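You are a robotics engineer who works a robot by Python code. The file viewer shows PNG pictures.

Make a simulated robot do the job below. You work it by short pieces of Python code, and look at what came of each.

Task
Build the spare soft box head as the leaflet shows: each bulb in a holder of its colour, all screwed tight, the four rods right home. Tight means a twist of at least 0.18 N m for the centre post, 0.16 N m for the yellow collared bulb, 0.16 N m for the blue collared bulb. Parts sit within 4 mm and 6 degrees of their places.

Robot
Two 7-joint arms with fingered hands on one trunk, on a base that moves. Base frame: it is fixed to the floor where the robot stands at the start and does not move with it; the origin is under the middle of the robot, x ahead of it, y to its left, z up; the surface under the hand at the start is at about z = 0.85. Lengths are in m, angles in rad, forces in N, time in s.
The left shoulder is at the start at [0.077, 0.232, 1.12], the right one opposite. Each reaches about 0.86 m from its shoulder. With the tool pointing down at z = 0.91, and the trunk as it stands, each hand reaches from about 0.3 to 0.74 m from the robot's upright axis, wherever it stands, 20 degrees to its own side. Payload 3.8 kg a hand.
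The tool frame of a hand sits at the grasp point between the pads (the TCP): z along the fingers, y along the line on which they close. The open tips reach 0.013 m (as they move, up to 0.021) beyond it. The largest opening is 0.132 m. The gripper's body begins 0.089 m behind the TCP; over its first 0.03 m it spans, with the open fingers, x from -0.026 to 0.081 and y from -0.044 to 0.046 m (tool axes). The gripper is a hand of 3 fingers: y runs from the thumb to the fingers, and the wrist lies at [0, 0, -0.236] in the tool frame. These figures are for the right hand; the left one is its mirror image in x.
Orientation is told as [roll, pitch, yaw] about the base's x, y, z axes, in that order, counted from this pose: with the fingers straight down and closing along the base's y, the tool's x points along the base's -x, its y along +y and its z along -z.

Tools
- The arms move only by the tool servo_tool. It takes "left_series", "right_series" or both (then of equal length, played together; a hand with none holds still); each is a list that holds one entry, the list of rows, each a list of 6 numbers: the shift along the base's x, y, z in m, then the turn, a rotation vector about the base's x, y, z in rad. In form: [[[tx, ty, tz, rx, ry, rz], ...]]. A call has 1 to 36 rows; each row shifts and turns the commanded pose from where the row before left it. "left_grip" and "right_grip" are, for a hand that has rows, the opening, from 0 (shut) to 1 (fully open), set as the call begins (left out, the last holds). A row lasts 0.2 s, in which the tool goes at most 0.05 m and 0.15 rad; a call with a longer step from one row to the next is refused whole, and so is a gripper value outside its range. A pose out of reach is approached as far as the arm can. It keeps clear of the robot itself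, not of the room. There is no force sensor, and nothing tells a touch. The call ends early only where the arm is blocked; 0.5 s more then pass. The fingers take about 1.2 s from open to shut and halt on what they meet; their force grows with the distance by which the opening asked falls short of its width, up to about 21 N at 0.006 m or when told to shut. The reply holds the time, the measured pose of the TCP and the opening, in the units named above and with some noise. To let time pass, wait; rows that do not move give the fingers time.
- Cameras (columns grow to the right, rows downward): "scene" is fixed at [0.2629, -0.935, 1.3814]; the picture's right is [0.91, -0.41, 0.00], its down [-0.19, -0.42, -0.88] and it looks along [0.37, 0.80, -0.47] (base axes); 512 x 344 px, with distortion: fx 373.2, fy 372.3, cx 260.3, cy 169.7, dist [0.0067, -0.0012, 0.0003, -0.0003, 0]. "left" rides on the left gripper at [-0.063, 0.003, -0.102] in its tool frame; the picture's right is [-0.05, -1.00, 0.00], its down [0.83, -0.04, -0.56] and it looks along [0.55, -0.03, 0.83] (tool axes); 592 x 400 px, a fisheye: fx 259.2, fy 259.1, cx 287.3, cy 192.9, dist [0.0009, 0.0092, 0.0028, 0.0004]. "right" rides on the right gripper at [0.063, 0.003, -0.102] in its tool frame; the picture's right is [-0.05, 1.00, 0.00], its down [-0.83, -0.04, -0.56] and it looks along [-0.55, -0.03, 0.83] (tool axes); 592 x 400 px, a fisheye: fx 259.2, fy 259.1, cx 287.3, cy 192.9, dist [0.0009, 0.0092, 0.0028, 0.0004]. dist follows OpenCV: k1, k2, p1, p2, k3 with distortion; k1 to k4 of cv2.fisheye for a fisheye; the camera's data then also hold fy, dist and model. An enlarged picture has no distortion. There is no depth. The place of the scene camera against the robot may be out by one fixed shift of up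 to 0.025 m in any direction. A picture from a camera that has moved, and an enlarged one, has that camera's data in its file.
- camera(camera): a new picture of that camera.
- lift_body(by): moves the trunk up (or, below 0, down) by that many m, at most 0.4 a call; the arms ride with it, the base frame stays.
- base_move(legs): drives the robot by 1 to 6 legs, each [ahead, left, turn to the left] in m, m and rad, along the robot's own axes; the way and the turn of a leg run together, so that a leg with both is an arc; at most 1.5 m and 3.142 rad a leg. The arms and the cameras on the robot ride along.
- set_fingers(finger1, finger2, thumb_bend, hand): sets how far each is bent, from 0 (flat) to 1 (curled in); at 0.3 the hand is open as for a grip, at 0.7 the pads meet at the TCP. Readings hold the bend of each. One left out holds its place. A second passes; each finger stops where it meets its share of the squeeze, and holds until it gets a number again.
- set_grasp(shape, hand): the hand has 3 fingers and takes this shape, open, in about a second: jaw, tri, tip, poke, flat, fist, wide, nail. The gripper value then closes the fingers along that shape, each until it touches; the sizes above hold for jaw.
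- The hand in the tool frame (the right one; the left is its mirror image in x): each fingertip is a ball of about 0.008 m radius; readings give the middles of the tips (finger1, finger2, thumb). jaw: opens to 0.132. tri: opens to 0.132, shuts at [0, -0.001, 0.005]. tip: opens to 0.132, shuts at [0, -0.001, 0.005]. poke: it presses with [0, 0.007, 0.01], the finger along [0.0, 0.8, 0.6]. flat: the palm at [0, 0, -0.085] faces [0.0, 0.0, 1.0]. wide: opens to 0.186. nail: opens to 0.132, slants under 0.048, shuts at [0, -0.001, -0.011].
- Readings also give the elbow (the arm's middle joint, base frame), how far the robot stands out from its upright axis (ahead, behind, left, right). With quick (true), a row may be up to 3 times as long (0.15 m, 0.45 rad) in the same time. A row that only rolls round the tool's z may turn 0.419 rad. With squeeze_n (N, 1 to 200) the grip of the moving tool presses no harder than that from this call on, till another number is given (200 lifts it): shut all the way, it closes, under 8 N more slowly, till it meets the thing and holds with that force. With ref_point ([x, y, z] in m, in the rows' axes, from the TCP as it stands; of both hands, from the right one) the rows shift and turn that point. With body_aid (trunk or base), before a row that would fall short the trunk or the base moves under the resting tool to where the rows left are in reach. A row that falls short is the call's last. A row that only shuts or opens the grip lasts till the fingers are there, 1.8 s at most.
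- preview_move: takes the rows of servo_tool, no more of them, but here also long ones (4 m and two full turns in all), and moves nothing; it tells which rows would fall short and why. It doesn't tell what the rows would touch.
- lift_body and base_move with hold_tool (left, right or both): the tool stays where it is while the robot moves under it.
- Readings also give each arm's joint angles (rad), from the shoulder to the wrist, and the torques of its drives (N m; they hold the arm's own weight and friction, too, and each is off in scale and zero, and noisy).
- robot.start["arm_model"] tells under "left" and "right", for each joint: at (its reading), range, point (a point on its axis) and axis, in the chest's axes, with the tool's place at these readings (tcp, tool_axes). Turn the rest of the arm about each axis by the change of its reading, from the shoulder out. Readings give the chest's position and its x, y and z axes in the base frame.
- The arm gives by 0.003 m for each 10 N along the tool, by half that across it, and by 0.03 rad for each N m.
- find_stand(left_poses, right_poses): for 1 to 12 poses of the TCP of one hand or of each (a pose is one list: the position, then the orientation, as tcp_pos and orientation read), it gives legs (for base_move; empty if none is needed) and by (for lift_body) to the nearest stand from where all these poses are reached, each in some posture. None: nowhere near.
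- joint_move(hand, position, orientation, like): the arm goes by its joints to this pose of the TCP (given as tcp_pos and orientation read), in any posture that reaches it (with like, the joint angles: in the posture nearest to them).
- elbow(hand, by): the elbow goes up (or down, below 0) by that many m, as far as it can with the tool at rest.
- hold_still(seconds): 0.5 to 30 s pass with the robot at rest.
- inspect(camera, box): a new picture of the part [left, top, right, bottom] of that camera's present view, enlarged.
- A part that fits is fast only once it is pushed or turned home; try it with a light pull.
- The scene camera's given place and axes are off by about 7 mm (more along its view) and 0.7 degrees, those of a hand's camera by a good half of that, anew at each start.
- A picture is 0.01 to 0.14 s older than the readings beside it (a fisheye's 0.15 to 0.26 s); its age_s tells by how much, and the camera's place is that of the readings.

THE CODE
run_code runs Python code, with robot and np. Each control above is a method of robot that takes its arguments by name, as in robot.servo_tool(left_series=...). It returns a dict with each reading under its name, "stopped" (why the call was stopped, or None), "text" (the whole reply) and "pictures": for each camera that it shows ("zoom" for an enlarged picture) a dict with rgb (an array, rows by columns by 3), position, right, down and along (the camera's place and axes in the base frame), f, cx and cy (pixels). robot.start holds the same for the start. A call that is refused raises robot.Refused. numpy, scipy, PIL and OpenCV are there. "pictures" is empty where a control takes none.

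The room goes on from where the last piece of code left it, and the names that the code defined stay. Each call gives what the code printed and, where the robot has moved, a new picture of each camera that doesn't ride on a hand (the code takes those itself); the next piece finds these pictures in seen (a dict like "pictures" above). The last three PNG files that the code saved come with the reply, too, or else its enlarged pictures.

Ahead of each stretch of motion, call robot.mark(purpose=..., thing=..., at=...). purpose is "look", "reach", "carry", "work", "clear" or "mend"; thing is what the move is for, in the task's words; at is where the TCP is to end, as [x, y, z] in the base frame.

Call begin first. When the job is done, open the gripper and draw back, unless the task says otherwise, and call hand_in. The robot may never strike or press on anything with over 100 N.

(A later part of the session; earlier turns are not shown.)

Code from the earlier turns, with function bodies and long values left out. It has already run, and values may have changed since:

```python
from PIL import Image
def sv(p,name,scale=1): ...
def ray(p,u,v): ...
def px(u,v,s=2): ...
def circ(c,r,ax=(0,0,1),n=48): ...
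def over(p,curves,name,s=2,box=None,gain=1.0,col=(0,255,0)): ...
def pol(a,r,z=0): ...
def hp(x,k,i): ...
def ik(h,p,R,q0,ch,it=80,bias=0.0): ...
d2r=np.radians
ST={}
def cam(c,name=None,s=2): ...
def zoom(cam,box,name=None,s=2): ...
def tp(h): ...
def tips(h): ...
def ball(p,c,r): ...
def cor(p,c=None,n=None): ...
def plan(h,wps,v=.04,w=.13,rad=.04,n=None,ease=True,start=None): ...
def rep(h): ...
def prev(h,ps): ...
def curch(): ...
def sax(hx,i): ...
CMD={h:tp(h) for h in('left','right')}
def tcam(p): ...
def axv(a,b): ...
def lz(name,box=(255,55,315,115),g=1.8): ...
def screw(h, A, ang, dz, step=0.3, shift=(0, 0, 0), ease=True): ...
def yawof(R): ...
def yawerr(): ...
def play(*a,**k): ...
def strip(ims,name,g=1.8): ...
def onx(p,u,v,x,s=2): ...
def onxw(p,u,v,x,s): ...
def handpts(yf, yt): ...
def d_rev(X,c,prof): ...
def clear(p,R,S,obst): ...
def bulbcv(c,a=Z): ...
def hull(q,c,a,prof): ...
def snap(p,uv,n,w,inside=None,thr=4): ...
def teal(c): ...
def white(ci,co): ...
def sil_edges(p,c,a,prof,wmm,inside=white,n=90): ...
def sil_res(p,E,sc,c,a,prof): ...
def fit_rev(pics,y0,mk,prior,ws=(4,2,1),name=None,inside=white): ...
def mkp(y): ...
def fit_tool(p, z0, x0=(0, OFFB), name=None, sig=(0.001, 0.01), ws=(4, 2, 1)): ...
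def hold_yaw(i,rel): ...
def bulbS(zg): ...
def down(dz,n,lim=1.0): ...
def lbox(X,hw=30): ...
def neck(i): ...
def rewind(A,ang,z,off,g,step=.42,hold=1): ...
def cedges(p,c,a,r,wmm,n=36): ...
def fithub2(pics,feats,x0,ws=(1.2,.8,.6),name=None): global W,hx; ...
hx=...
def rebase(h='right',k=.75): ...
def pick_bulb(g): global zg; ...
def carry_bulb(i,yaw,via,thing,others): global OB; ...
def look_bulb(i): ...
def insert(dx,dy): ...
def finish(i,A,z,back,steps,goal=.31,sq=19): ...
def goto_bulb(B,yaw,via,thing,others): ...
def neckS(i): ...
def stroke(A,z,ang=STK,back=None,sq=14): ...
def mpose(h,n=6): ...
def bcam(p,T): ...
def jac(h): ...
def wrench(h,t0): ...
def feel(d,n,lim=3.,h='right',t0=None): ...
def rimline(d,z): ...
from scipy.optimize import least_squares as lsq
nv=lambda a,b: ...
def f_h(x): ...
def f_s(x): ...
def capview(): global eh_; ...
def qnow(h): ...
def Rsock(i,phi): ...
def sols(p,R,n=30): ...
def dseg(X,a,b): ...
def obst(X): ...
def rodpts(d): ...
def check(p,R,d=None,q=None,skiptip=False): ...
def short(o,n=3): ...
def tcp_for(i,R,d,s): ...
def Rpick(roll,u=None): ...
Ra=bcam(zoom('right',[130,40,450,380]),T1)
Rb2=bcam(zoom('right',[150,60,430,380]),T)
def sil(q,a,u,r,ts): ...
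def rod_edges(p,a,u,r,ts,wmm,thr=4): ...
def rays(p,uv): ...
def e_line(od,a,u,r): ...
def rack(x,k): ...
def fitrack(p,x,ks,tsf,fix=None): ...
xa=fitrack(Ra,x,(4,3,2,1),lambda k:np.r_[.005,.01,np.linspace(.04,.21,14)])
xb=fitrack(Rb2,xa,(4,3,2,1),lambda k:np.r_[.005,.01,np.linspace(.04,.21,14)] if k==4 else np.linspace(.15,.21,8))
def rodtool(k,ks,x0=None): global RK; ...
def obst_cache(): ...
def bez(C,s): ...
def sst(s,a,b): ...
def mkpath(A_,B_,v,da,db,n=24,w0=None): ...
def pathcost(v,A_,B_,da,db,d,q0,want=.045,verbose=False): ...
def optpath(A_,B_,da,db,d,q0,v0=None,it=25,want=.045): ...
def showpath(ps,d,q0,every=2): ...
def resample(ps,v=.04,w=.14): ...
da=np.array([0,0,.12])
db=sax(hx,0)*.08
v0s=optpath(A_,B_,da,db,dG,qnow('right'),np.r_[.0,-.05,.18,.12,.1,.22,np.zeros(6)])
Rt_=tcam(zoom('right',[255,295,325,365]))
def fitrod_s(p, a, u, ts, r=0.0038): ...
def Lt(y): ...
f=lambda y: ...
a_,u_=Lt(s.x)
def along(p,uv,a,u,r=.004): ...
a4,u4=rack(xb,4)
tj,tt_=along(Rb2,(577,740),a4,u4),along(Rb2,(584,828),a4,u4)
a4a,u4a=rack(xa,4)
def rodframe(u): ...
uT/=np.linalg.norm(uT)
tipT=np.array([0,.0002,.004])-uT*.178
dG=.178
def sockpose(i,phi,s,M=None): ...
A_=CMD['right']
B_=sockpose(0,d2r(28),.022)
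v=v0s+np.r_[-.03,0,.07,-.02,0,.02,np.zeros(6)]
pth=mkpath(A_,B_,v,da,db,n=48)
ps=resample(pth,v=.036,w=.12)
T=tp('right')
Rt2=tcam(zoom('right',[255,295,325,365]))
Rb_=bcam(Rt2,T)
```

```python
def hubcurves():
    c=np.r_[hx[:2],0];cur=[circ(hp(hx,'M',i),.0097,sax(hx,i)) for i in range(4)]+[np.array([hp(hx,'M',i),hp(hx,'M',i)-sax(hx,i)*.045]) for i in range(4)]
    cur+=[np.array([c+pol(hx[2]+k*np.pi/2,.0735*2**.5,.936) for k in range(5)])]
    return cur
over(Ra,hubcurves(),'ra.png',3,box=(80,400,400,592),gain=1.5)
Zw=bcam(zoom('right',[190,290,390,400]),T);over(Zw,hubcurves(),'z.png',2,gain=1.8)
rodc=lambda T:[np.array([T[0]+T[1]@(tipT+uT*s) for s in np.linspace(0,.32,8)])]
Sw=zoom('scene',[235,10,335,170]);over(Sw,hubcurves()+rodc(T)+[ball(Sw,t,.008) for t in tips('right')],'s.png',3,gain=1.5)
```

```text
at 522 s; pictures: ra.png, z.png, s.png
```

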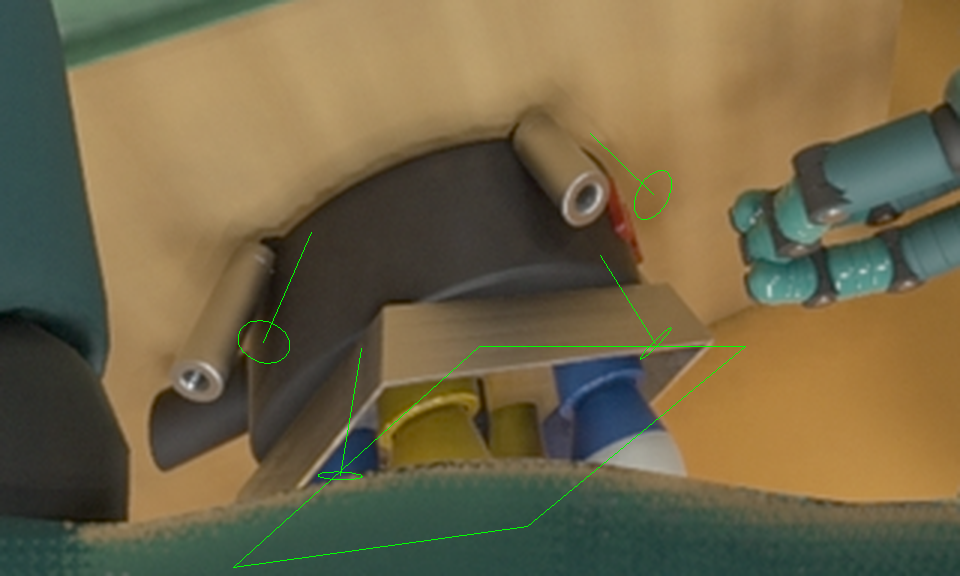

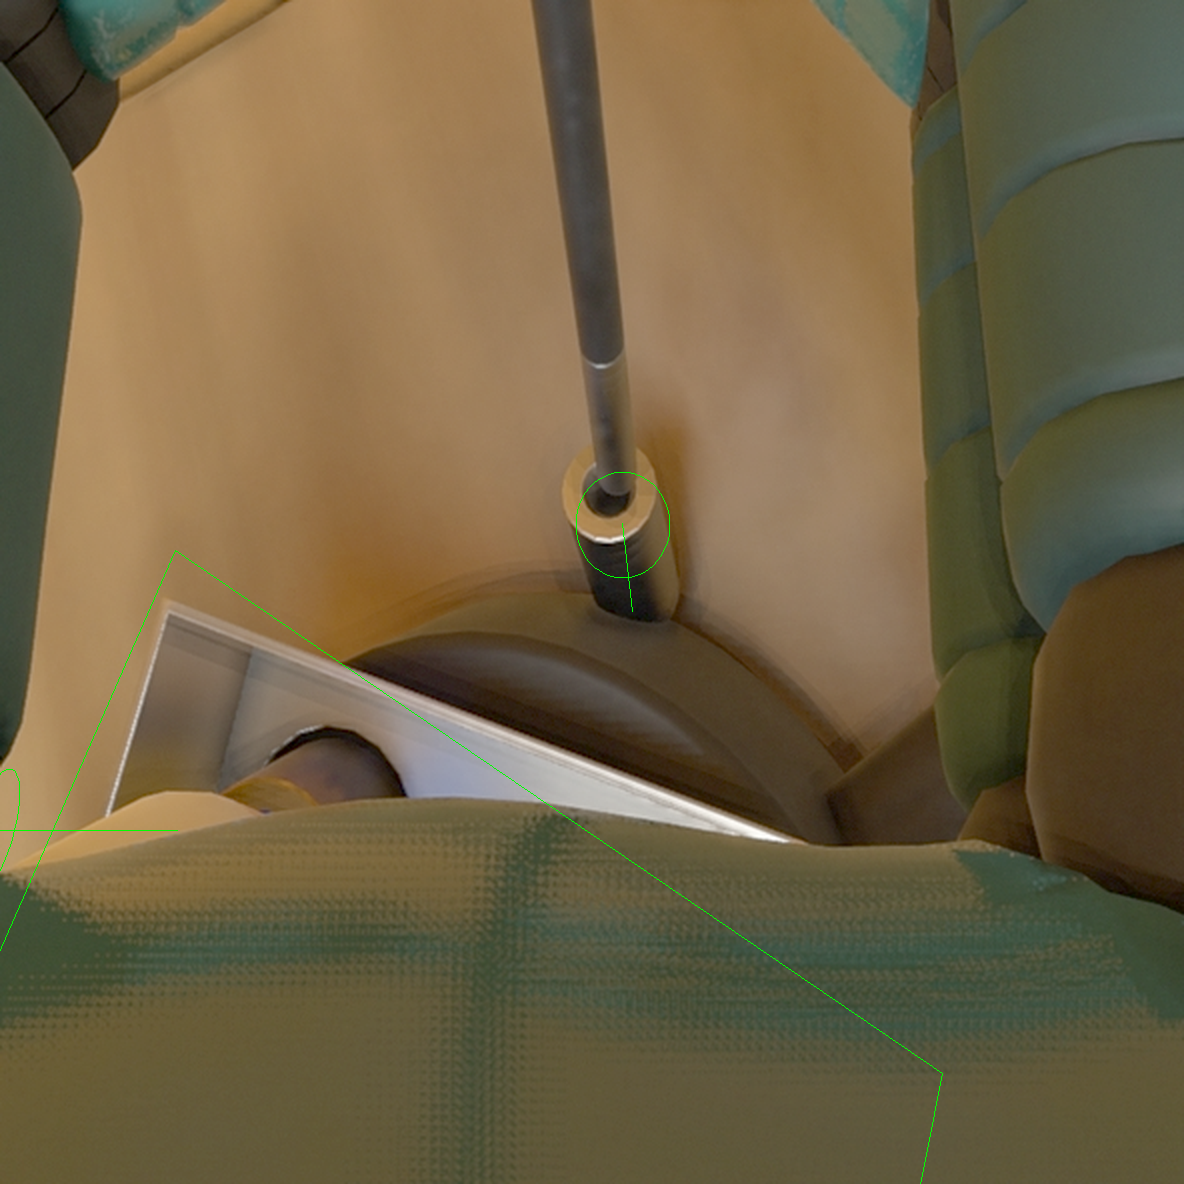

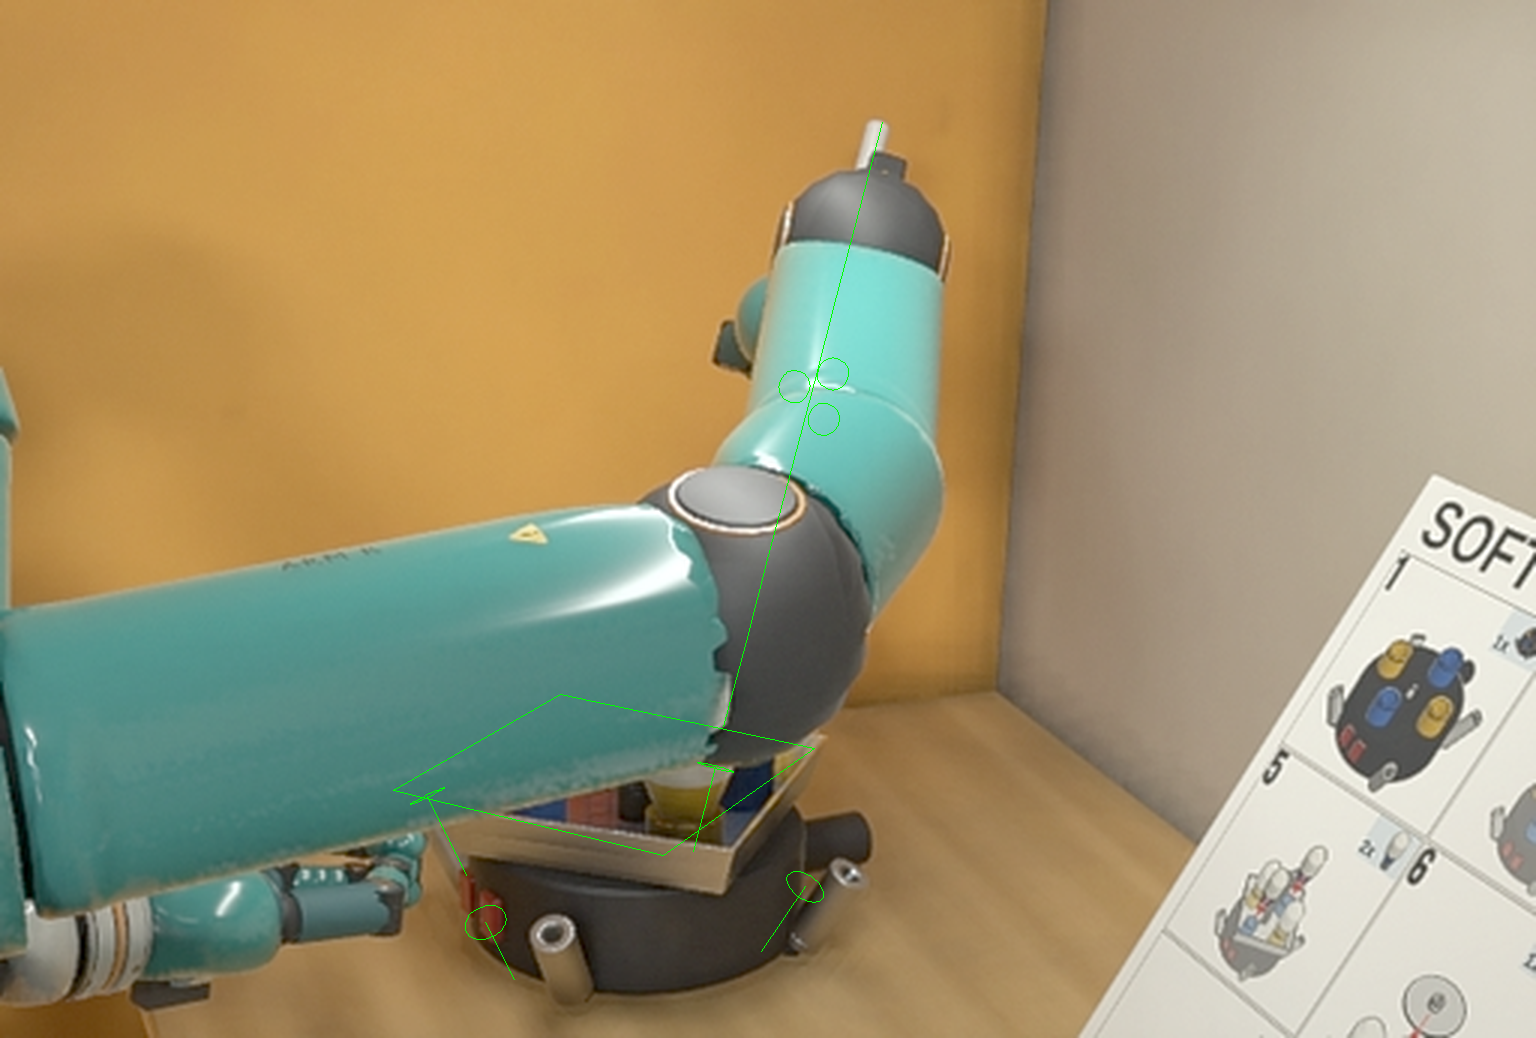

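```python
Lp=cam('left');Image.fromarray((255*(np.asarray(Lp['rgb'])/255.)**(1/1.5)).astype('uint8')).resize((1184,800),Image.LANCZOS).save('l.png')
Lz=zoom('left',[190,0,430,220]);over(Lz,hubcurves(),'lz.png',2,gain=1.6)
Sb=zoom('scene',[225,118,305,172]);over(Sb,[],'s.png',2,gain=1.5)
rep('left');print(ST['left_fingertips'])
```

```text
left t 517.8 tcp [ 0.5678 -0.0076  0.9281] err mm [-0.5 -0.6  0.4] mrad [1. 0. 3.] w 0.0 
   q [2.491, -0.024, -2.032, 1.963, -2.391, 1.803, 1.094] tq [10.64, 8.31, 2.86, -1.75, -0.39, 1.14, -0.01] elb [0.3838, 0.0891, 1.2086]
[[-0.012, -0.0002, 0.0038], [0.0117, 0.0011, 0.0044], [-0.0007, 0.0017, 0.0004]]
at 527 s; pictures: l.png, lz.png, s.png
```

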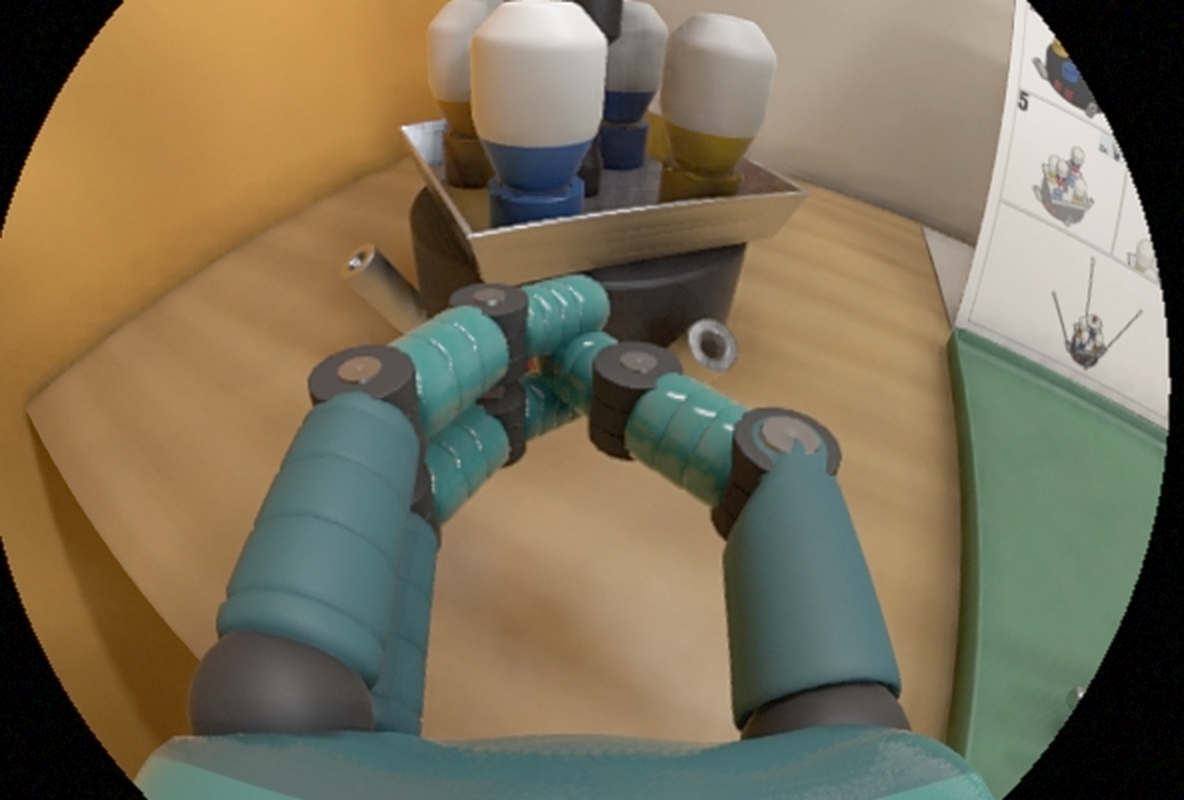

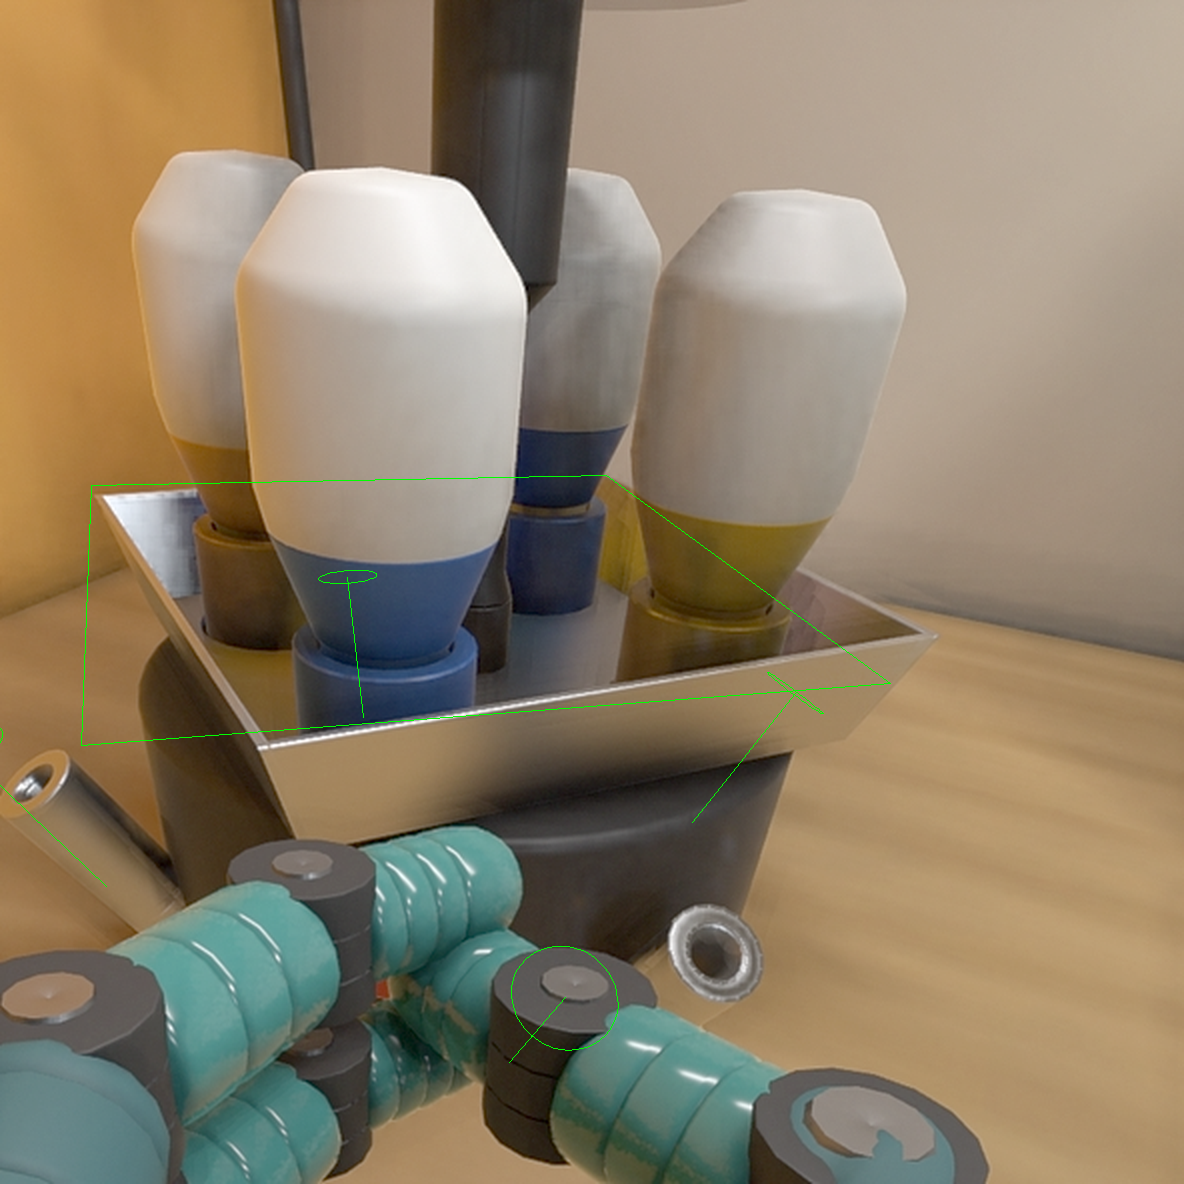

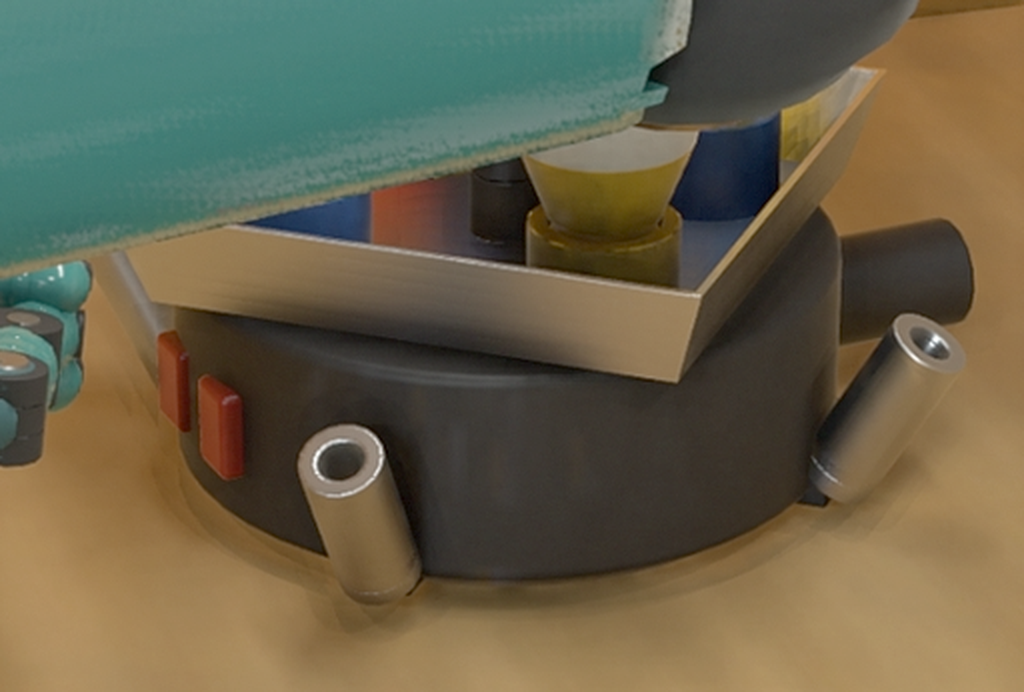

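```python
hx_old=np.array(hx).copy(); print(hx_old)
obs=[(Sb,2,(342,460)),(Sb,3,(930,344)),(Lz,2,(715,952)),(Lz,1,(35,785)),(Rb_,0,(653,757))]
def res(y):
    x=hx_old.copy();x[:3]=y;o=[]
    for p,i,uv in obs:
        oo,d=ray(cor(p),*px(*uv));v=hp(x,'M',i)-oo;o+=list((v-d*(v@d))*(1 if p is Sb else .5))
    return o
s=lsq(res,hx_old[:3]+[.01,-.015,.25]);print(s.x,np.degrees(s.x[2]),s.x-hx_old[:3]);print(np.round(np.array(s.fun).reshape(-1,3)*1e3,1))
hx=hx_old.copy();hx[:3]=s.x
over(Sb,hubcurves(),'s.png',2,gain=1.5);over(Lz,hubcurves(),'lz.png',2,gain=1.6);over(Zw,hubcurves(),'z.png',2,gain=1.8)
```

```text
[ 0.692   0.0452 -0.1764  0.0548  0.9364  0.1074  0.899   0.9242  0.5132  0.0135  0.0179  0.0097  0.9107  0.0039]
[ 0.7039  0.0369 -0.0023] -0.13337778806476958 [ 0.0118 -0.0083  0.174 ]
[[ 0.   0.   0. ]
 [-0.   0.   0.1]
 [ 0.1  0.1  0.1]
 [ 0.3 -0.1  0.4]
 [-0.4 -0.2  0.1]]
at 527 s; pictures: s.png, lz.png, z.png
```

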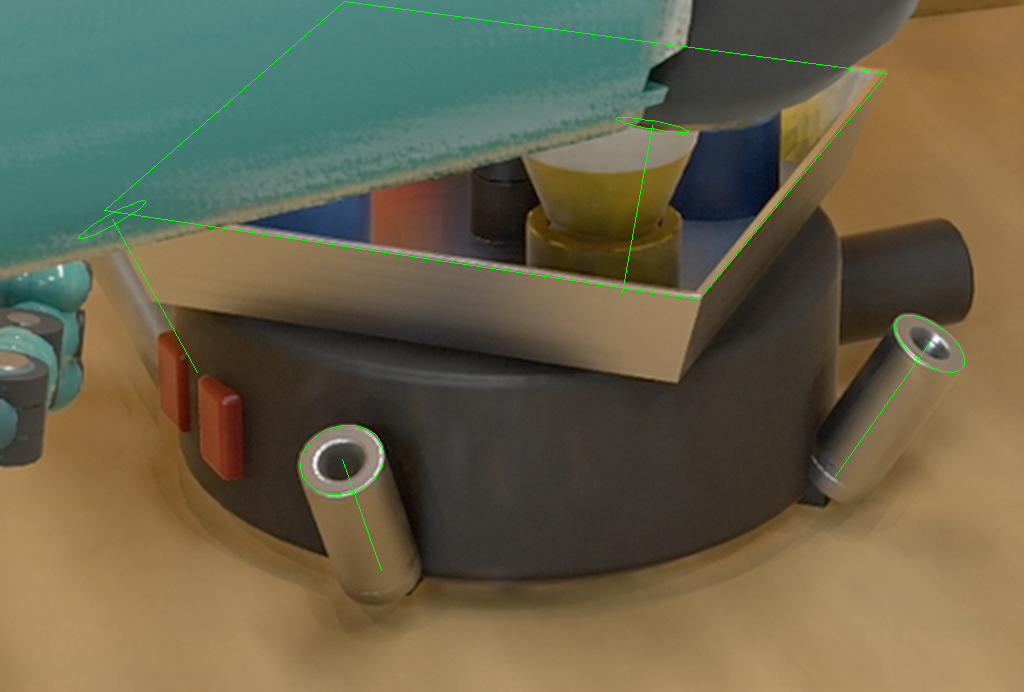

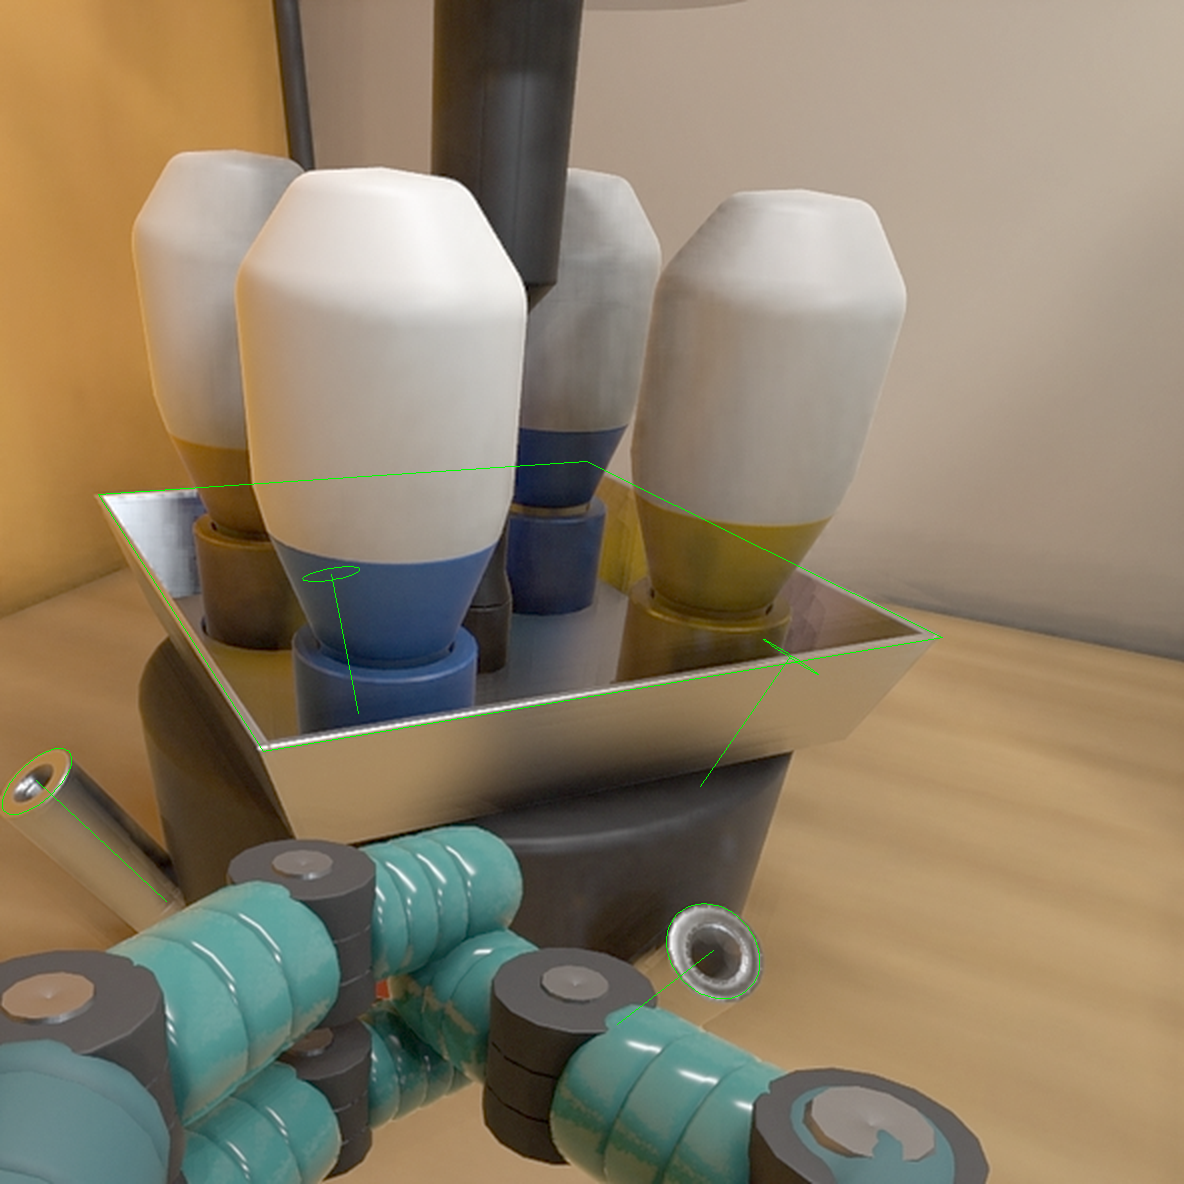

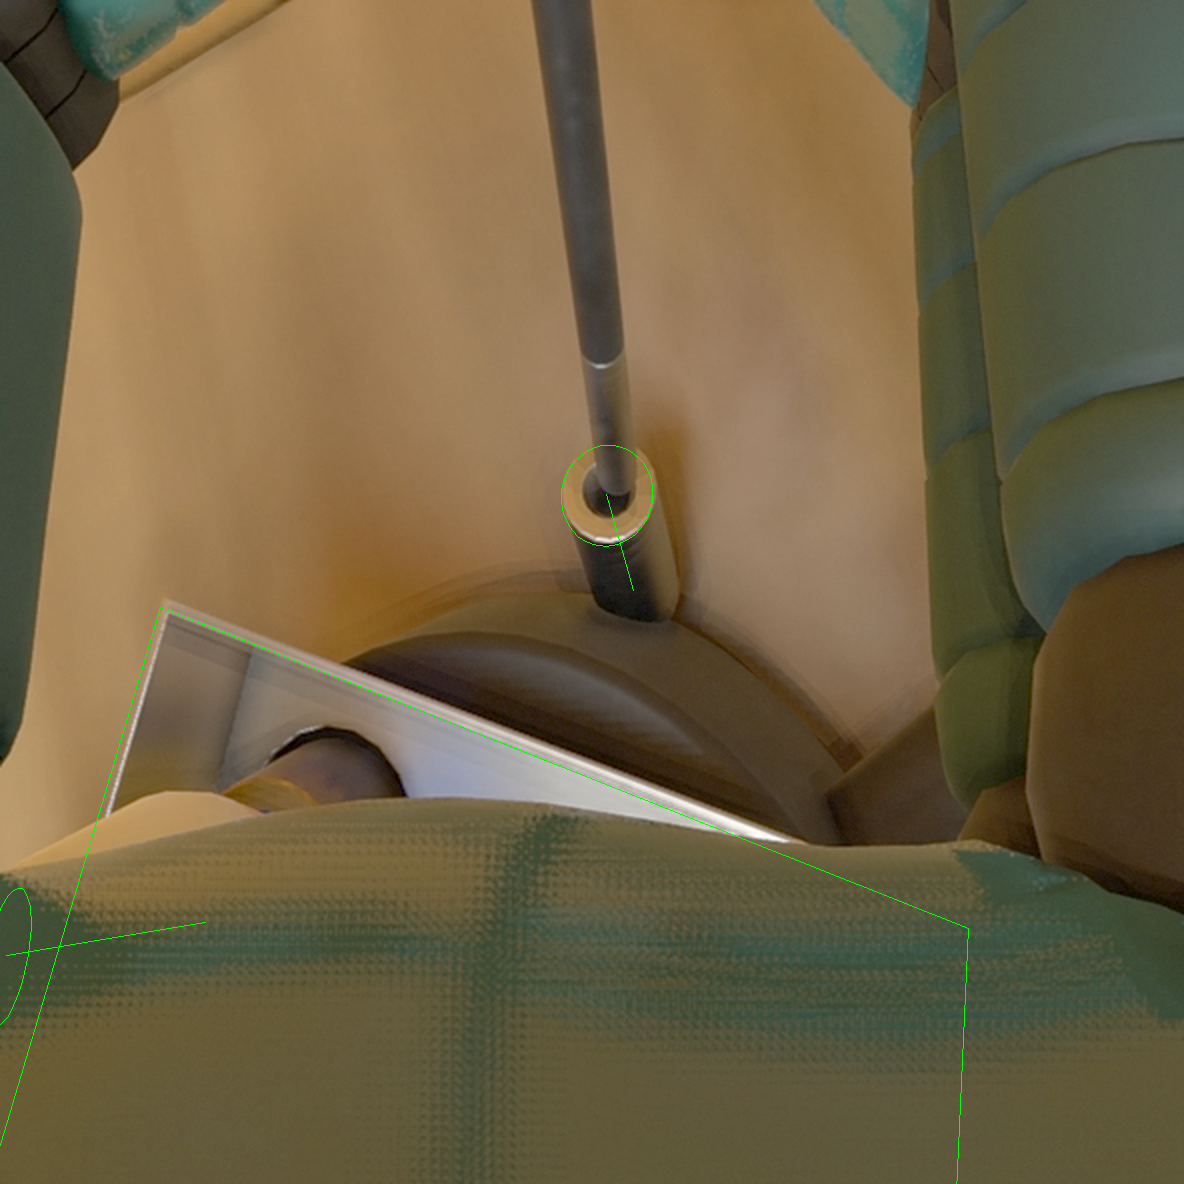

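```python
def settip(p,uv,d):
    global tipT,uT
    o,dr=ray(cor(p),*px(*uv));tipT=o+dr*(-d-o[0])/dr[0];uT=np.array([0,.0002,.004])-tipT;uT/=np.linalg.norm(uT);print('tip',tipT,'u',uT)
settip(Rt2,(673,709),.178)
for ph in(18,23,28):
    for s_ in(.01,-.045):
        p,R=sockpose(0,d2r(ph),s_);q,e,el=ik('right',p,R,qnow('right'),curch());print(ph,s_,q.round(2),round(e,4),short(check(p,R,dG,q,True)))
PH=d2r(24);B_=sockpose(0,PH,.008);p0,R_=CMD['right'];rebase(k=.5)
Bm=sockpose(0,PH,.02)
ps=plan('right',[Bm,B_],v=.008,w=.05,rad=.008);print(len(ps))
robot.mark(purpose='carry',thing='rod',at=sockpose(0,PH,-.04)[0].tolist())
play(right=ps);T=tp('right')
def sockview(i,name='z.png'):
    T=tp('right');Rt=tcam(zoom('right',[270,318,320,368]));Rb=bcam(Rt,T);M=hp(hx,'M',i)
    over(Rb,[circ(M,.0097,sax(hx,i)),circ(T[0]+T[1]@tipT,.004,T[1]@uT)],name,2,gain=1.6)
    tipb=T[0]+T[1]@tipT;print('mouth - tip in tool',(M-tipb)@T[1],'axis in tool',sax(hx,i)@T[1],'rod',uT);return Rt
Rt3=sockview(0)
```

```text
tip [-0.178   0.0037  0.0046] u [ 0.9998 -0.0194 -0.0034]
18 0.01 [ 1.85  0.9  -1.08  1.16 -1.54  0.67 -1.46] 0.0 wall 40 hub 61 pan 82
18 -0.045 [ 1.76  0.99 -1.13  1.35 -1.64  0.57 -1.33] 0.0 hub 12 pan 45 wall 61
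23 0.01 [ 1.81  0.87 -1.    1.08 -1.38  0.72 -1.67] 0.0001 wall 40 hub 65 pan 82
23 -0.045 [ 1.7   0.96 -1.02  1.27 -1.45  0.62 -1.58] 0.0 hub 18 pan 45 wall 61
28 0.01 [ 1.79  0.83 -0.92  0.97 -1.25  0.8  -1.87] 0.0001 wall 40 hub 69 pan 82
28 -0.045 [ 1.66  0.92 -0.94  1.18 -1.28  0.69 -1.81] 0.0 hub 22 pan 44 wall 61
6
right t 528.4 tcp [0.8451 0.1744 1.0628] err mm [1.  0.  0.3] mrad [1. 5. 2.] w 0.0052 
   q [1.798, 0.874, -0.974, 1.079, -1.361, 0.737, -1.702] tq [18.6, 5.41, 5.65, 1.58, 0.17, -0.84, 0.09] elb [0.5977, -0.2541, 1.111]
mouth - tip in tool [-0.0087  0.      0.0002] axis in tool [ 0.9997 -0.0232 -0.0051] rod [ 0.9998 -0.0194 -0.0034]
at 529 s; pictures: scene, z.png
```

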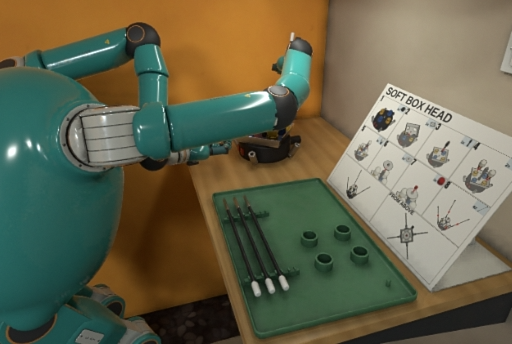

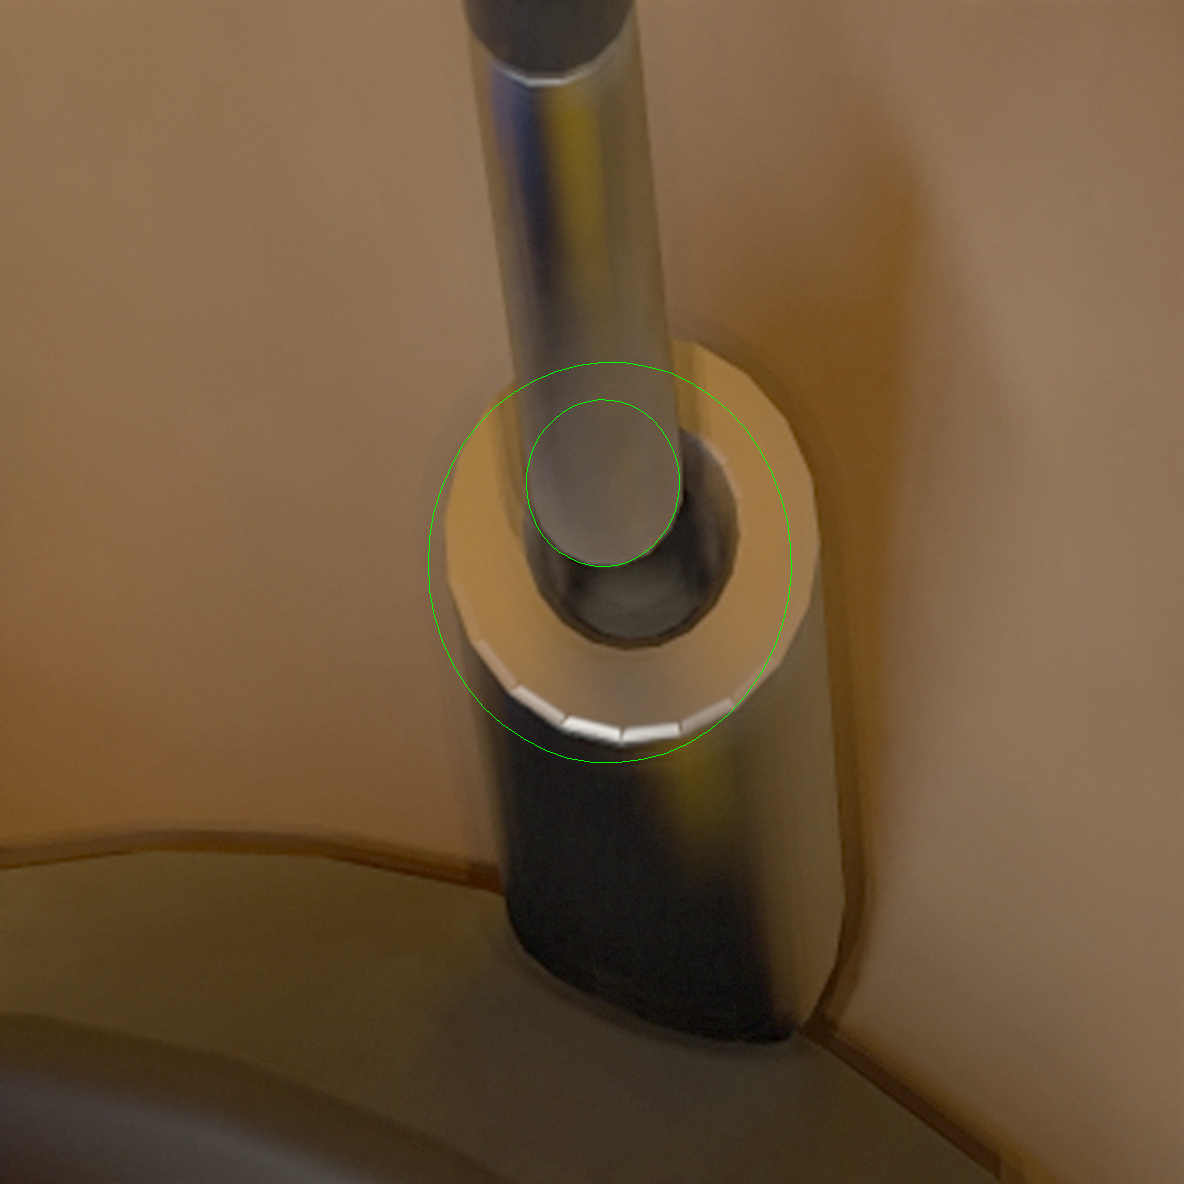

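```python
p0,R_=CMD['right'];ax=sax(hx,0);q=p0+R_@[0,.0012,.0013]
play(right=plan('right',[(q-ax*.002,R_),(q-ax*.0062,R_)],v=.003,rad=.001));t0=np.array(ST['right_joint torques'])
Rt3=sockview(0)
```

```text
right t 532.0 tcp [0.8438 0.1725 1.0567] err mm [ 0.5 -0.3  0.5] mrad [1. 5. 2.] w 0.0052 
   q [1.784, 0.878, -0.974, 1.089, -1.363, 0.728, -1.703] tq [18.82, 5.27, 5.84, 1.21, 0.22, -0.74, 0.01] elb [0.5971, -0.2586, 1.108]
mouth - tip in tool [-0.0023 -0.0009 -0.0006] axis in tool [ 0.9997 -0.0232 -0.0051] rod [ 0.9998 -0.0194 -0.0034]
at 532 s; pictures: scene, z.png
```

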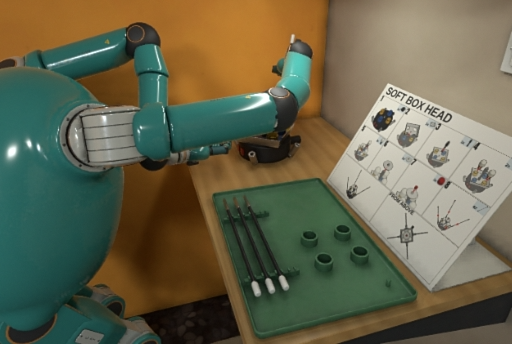

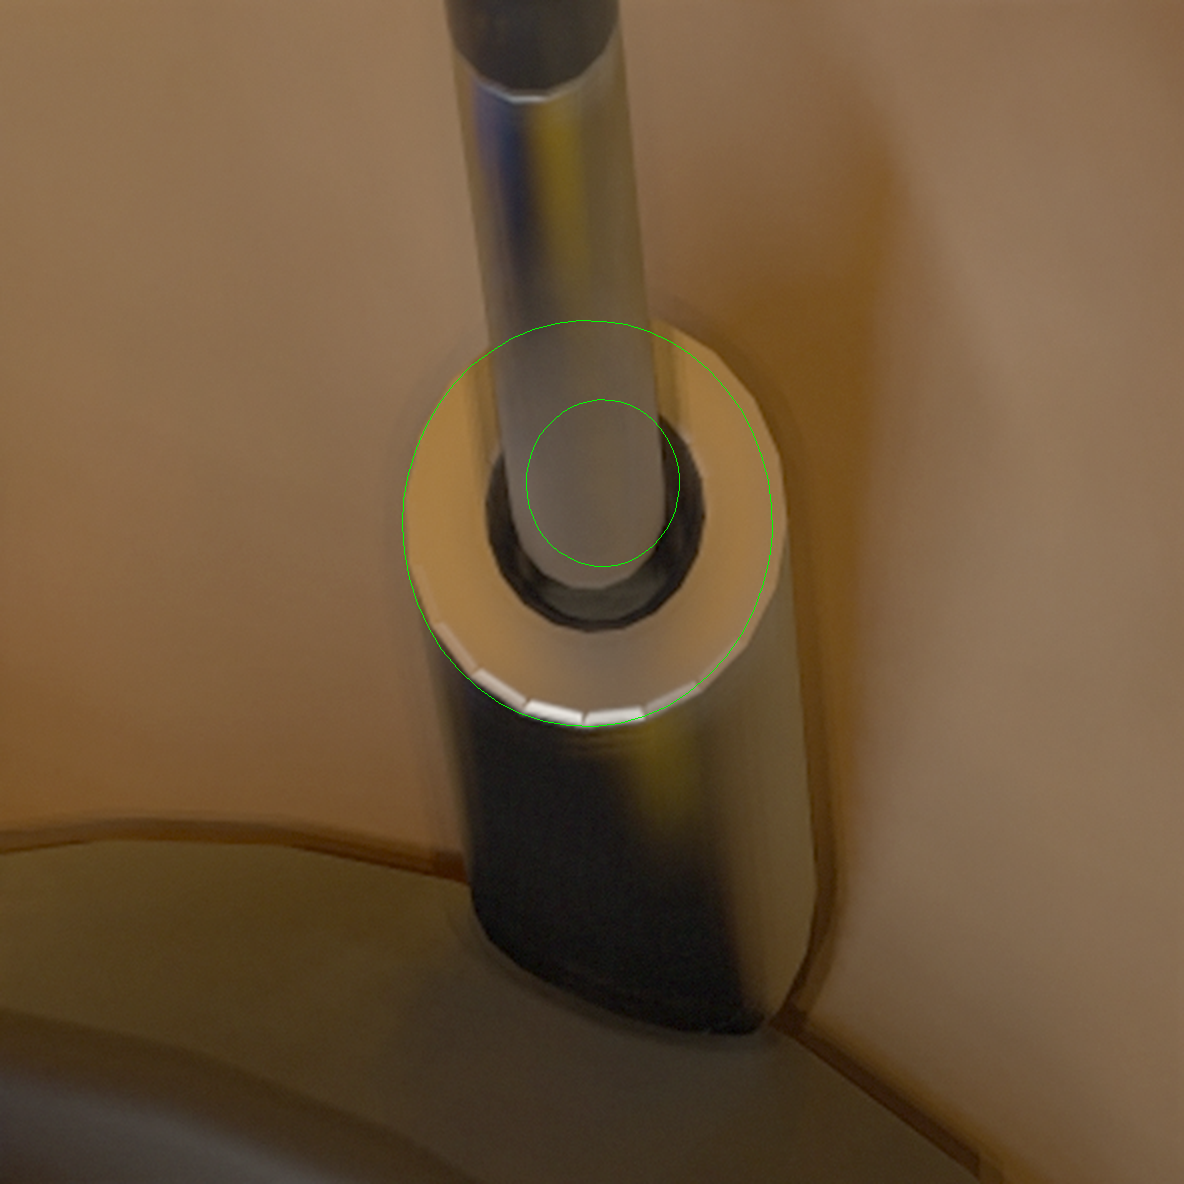

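```python
p0,R_=CMD['right'];robot.mark(purpose='work',thing='rod',at=(p0-ax*.04).tolist())
t0=np.array([18.7,5.35,5.75,1.4,.2,-.79,.05]);pin=p0.copy()
play(right=plan('right',[(p0+R_@[0,-.0004,-.0008]-ax*.008,R_)],v=.004),show=False);F=wrench('right',t0);print(F[:3]@ax,F[:3]@R_,(tp('right')[0]-CMD['right'][0])@R_*1e3)
feel(-ax*.004,6,lim=6.,t0=t0)
print('depth',(pin-CMD['right'][0])@ax,ST['right_fingertips']);Rt3=sockview(0)
```

```text
0.16194197982929215 [ 0.16   -0.1073  0.0391] [0.418  0.2174 0.5095]
cmd [0.8385 0.1681 1.0462] meas [0.8377 0.167  1.047 ] err [-0.8 -1.1  0.7] F [-0.4 -0.2  0.5] along -0.2
cmd [0.8371 0.1667 1.0428] meas [0.8376 0.1649 1.0414] err [ 0.5 -1.8 -1.3] F [-0.3  0.5  0.3] along -0.4
cmd [0.8357 0.1653 1.0393] meas [0.8363 0.163  1.0383] err [ 0.6 -2.3 -1. ] F [0.6 0.9 0. ] along -0.5
cmd [0.8343 0.1639 1.0358] meas [0.8332 0.1623 1.0355] err [-1.1 -1.6 -0.4] F [-0.2  0.3  0.4] along -0.4
cmd [0.8329 0.1625 1.0323] meas [0.8338 0.1616 1.032 ] err [ 0.9 -1.  -0.3] F [-0.   0.8  0. ] along -0.3
cmd [0.8315 0.1611 1.0289] meas [0.831  0.1596 1.0284] err [-0.5 -1.5 -0.5] F [-0.5 -0.6  0.6] along -0.1
depth 0.03198953147077126 [[0.0121, 0.0084, 0.005], [-0.0125, 0.01, 0.004], [-0.0004, -0.0101, 0.004]]
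mouth - tip in tool [ 0.0313 -0.0003  0.0001] axis in tool [ 0.9997 -0.0231 -0.0051] rod [ 0.9998 -0.0194 -0.0034]
at 543 s; pictures: scene, z.png
```

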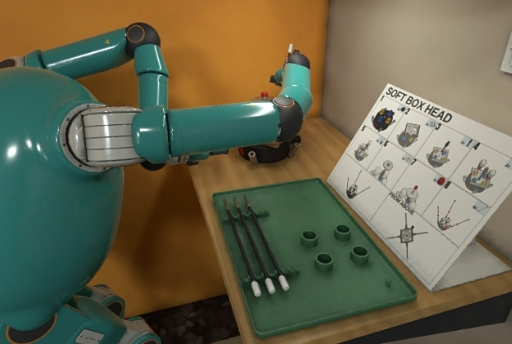

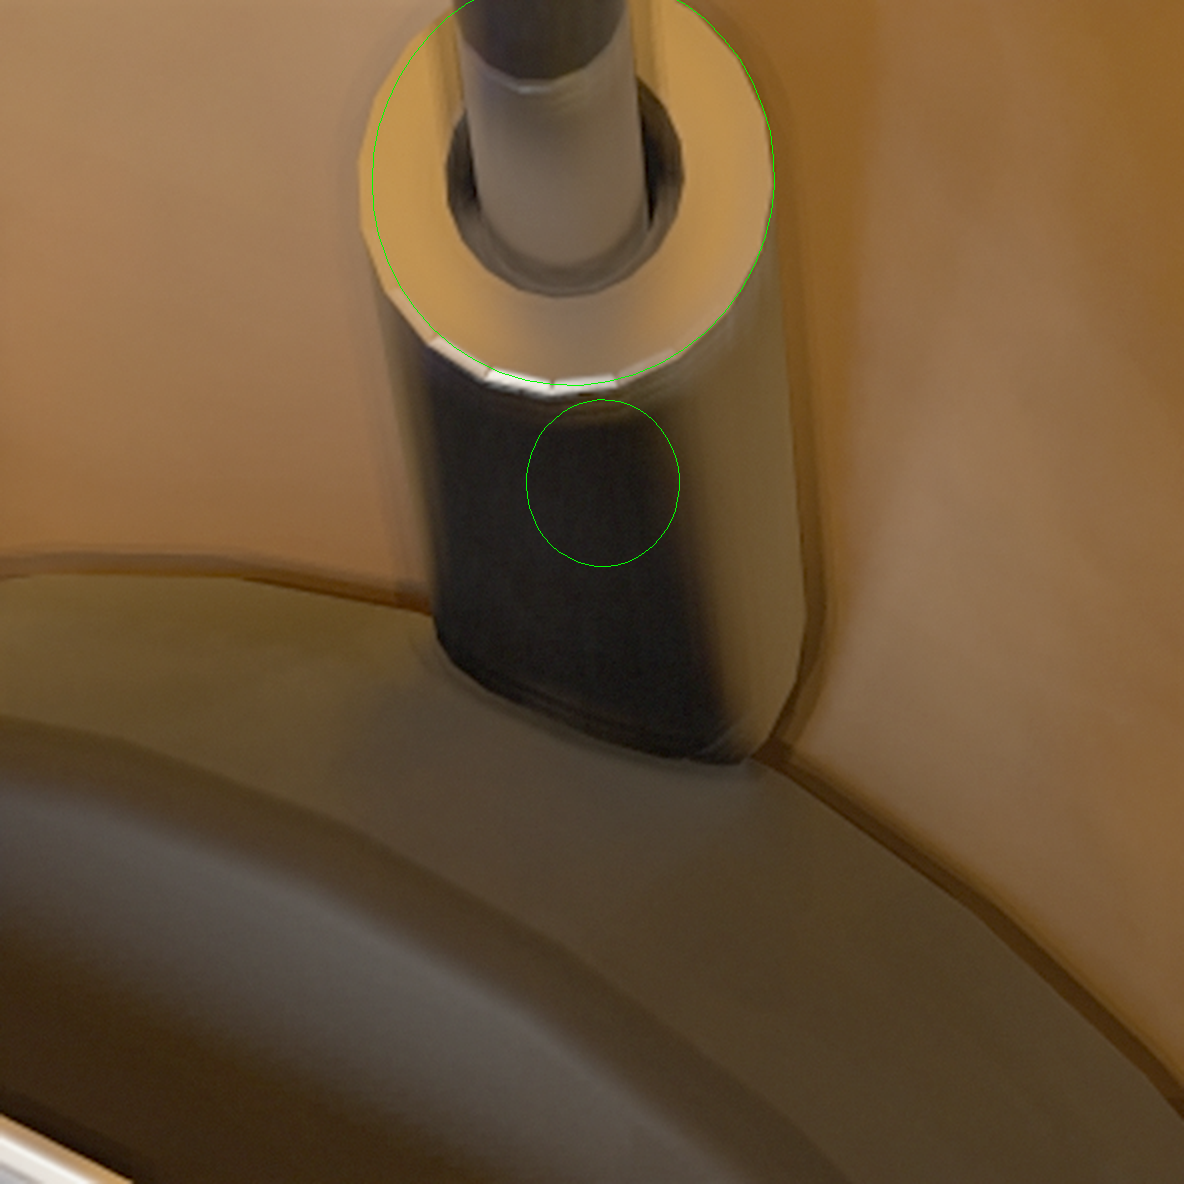

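```python
feel(-ax*.003,7,lim=6.,t0=t0)
print('depth',(pin-CMD['right'][0])@ax,(pin-tp('right')[0])@ax,ST['right_fingertips']);sv(tcam(zoom('right',[262,295,322,355])),'z.png',2)
```

```text
cmd [0.8304 0.1601 1.0263] meas [0.83   0.1571 1.026 ] err [-0.5 -3.  -0.2] F [-0.1  0.4  0.5] along -0.5
cmd [0.8294 0.159  1.0237] meas [0.8282 0.1565 1.0237] err [-1.2 -2.5 -0. ] F [-0.   0.6  0.4] along -0.5
cmd [0.8283 0.158  1.0211] meas [0.8277 0.1573 1.0215] err [-0.6 -0.6  0.4] F [0.9 1.5 3.3] along -3.7
cmd [0.8273 0.1569 1.0184] meas [0.8281 0.1571 1.0223] err [0.8 0.2 3.9] F [1.1 1.2 5.9] along -6.0
cmd [0.8262 0.1559 1.0158] meas [0.8274 0.1555 1.0218] err [ 1.2 -0.3  6. ] F [3.5 4.2 9.3] along -10.8
depth 0.046989531470770986 0.041007934988975966 [[0.0121, 0.0084, 0.005], [-0.0125, 0.01, 0.004], [-0.0004, -0.0101, 0.004]]
at 552 s; pictures: scene, z.png
```

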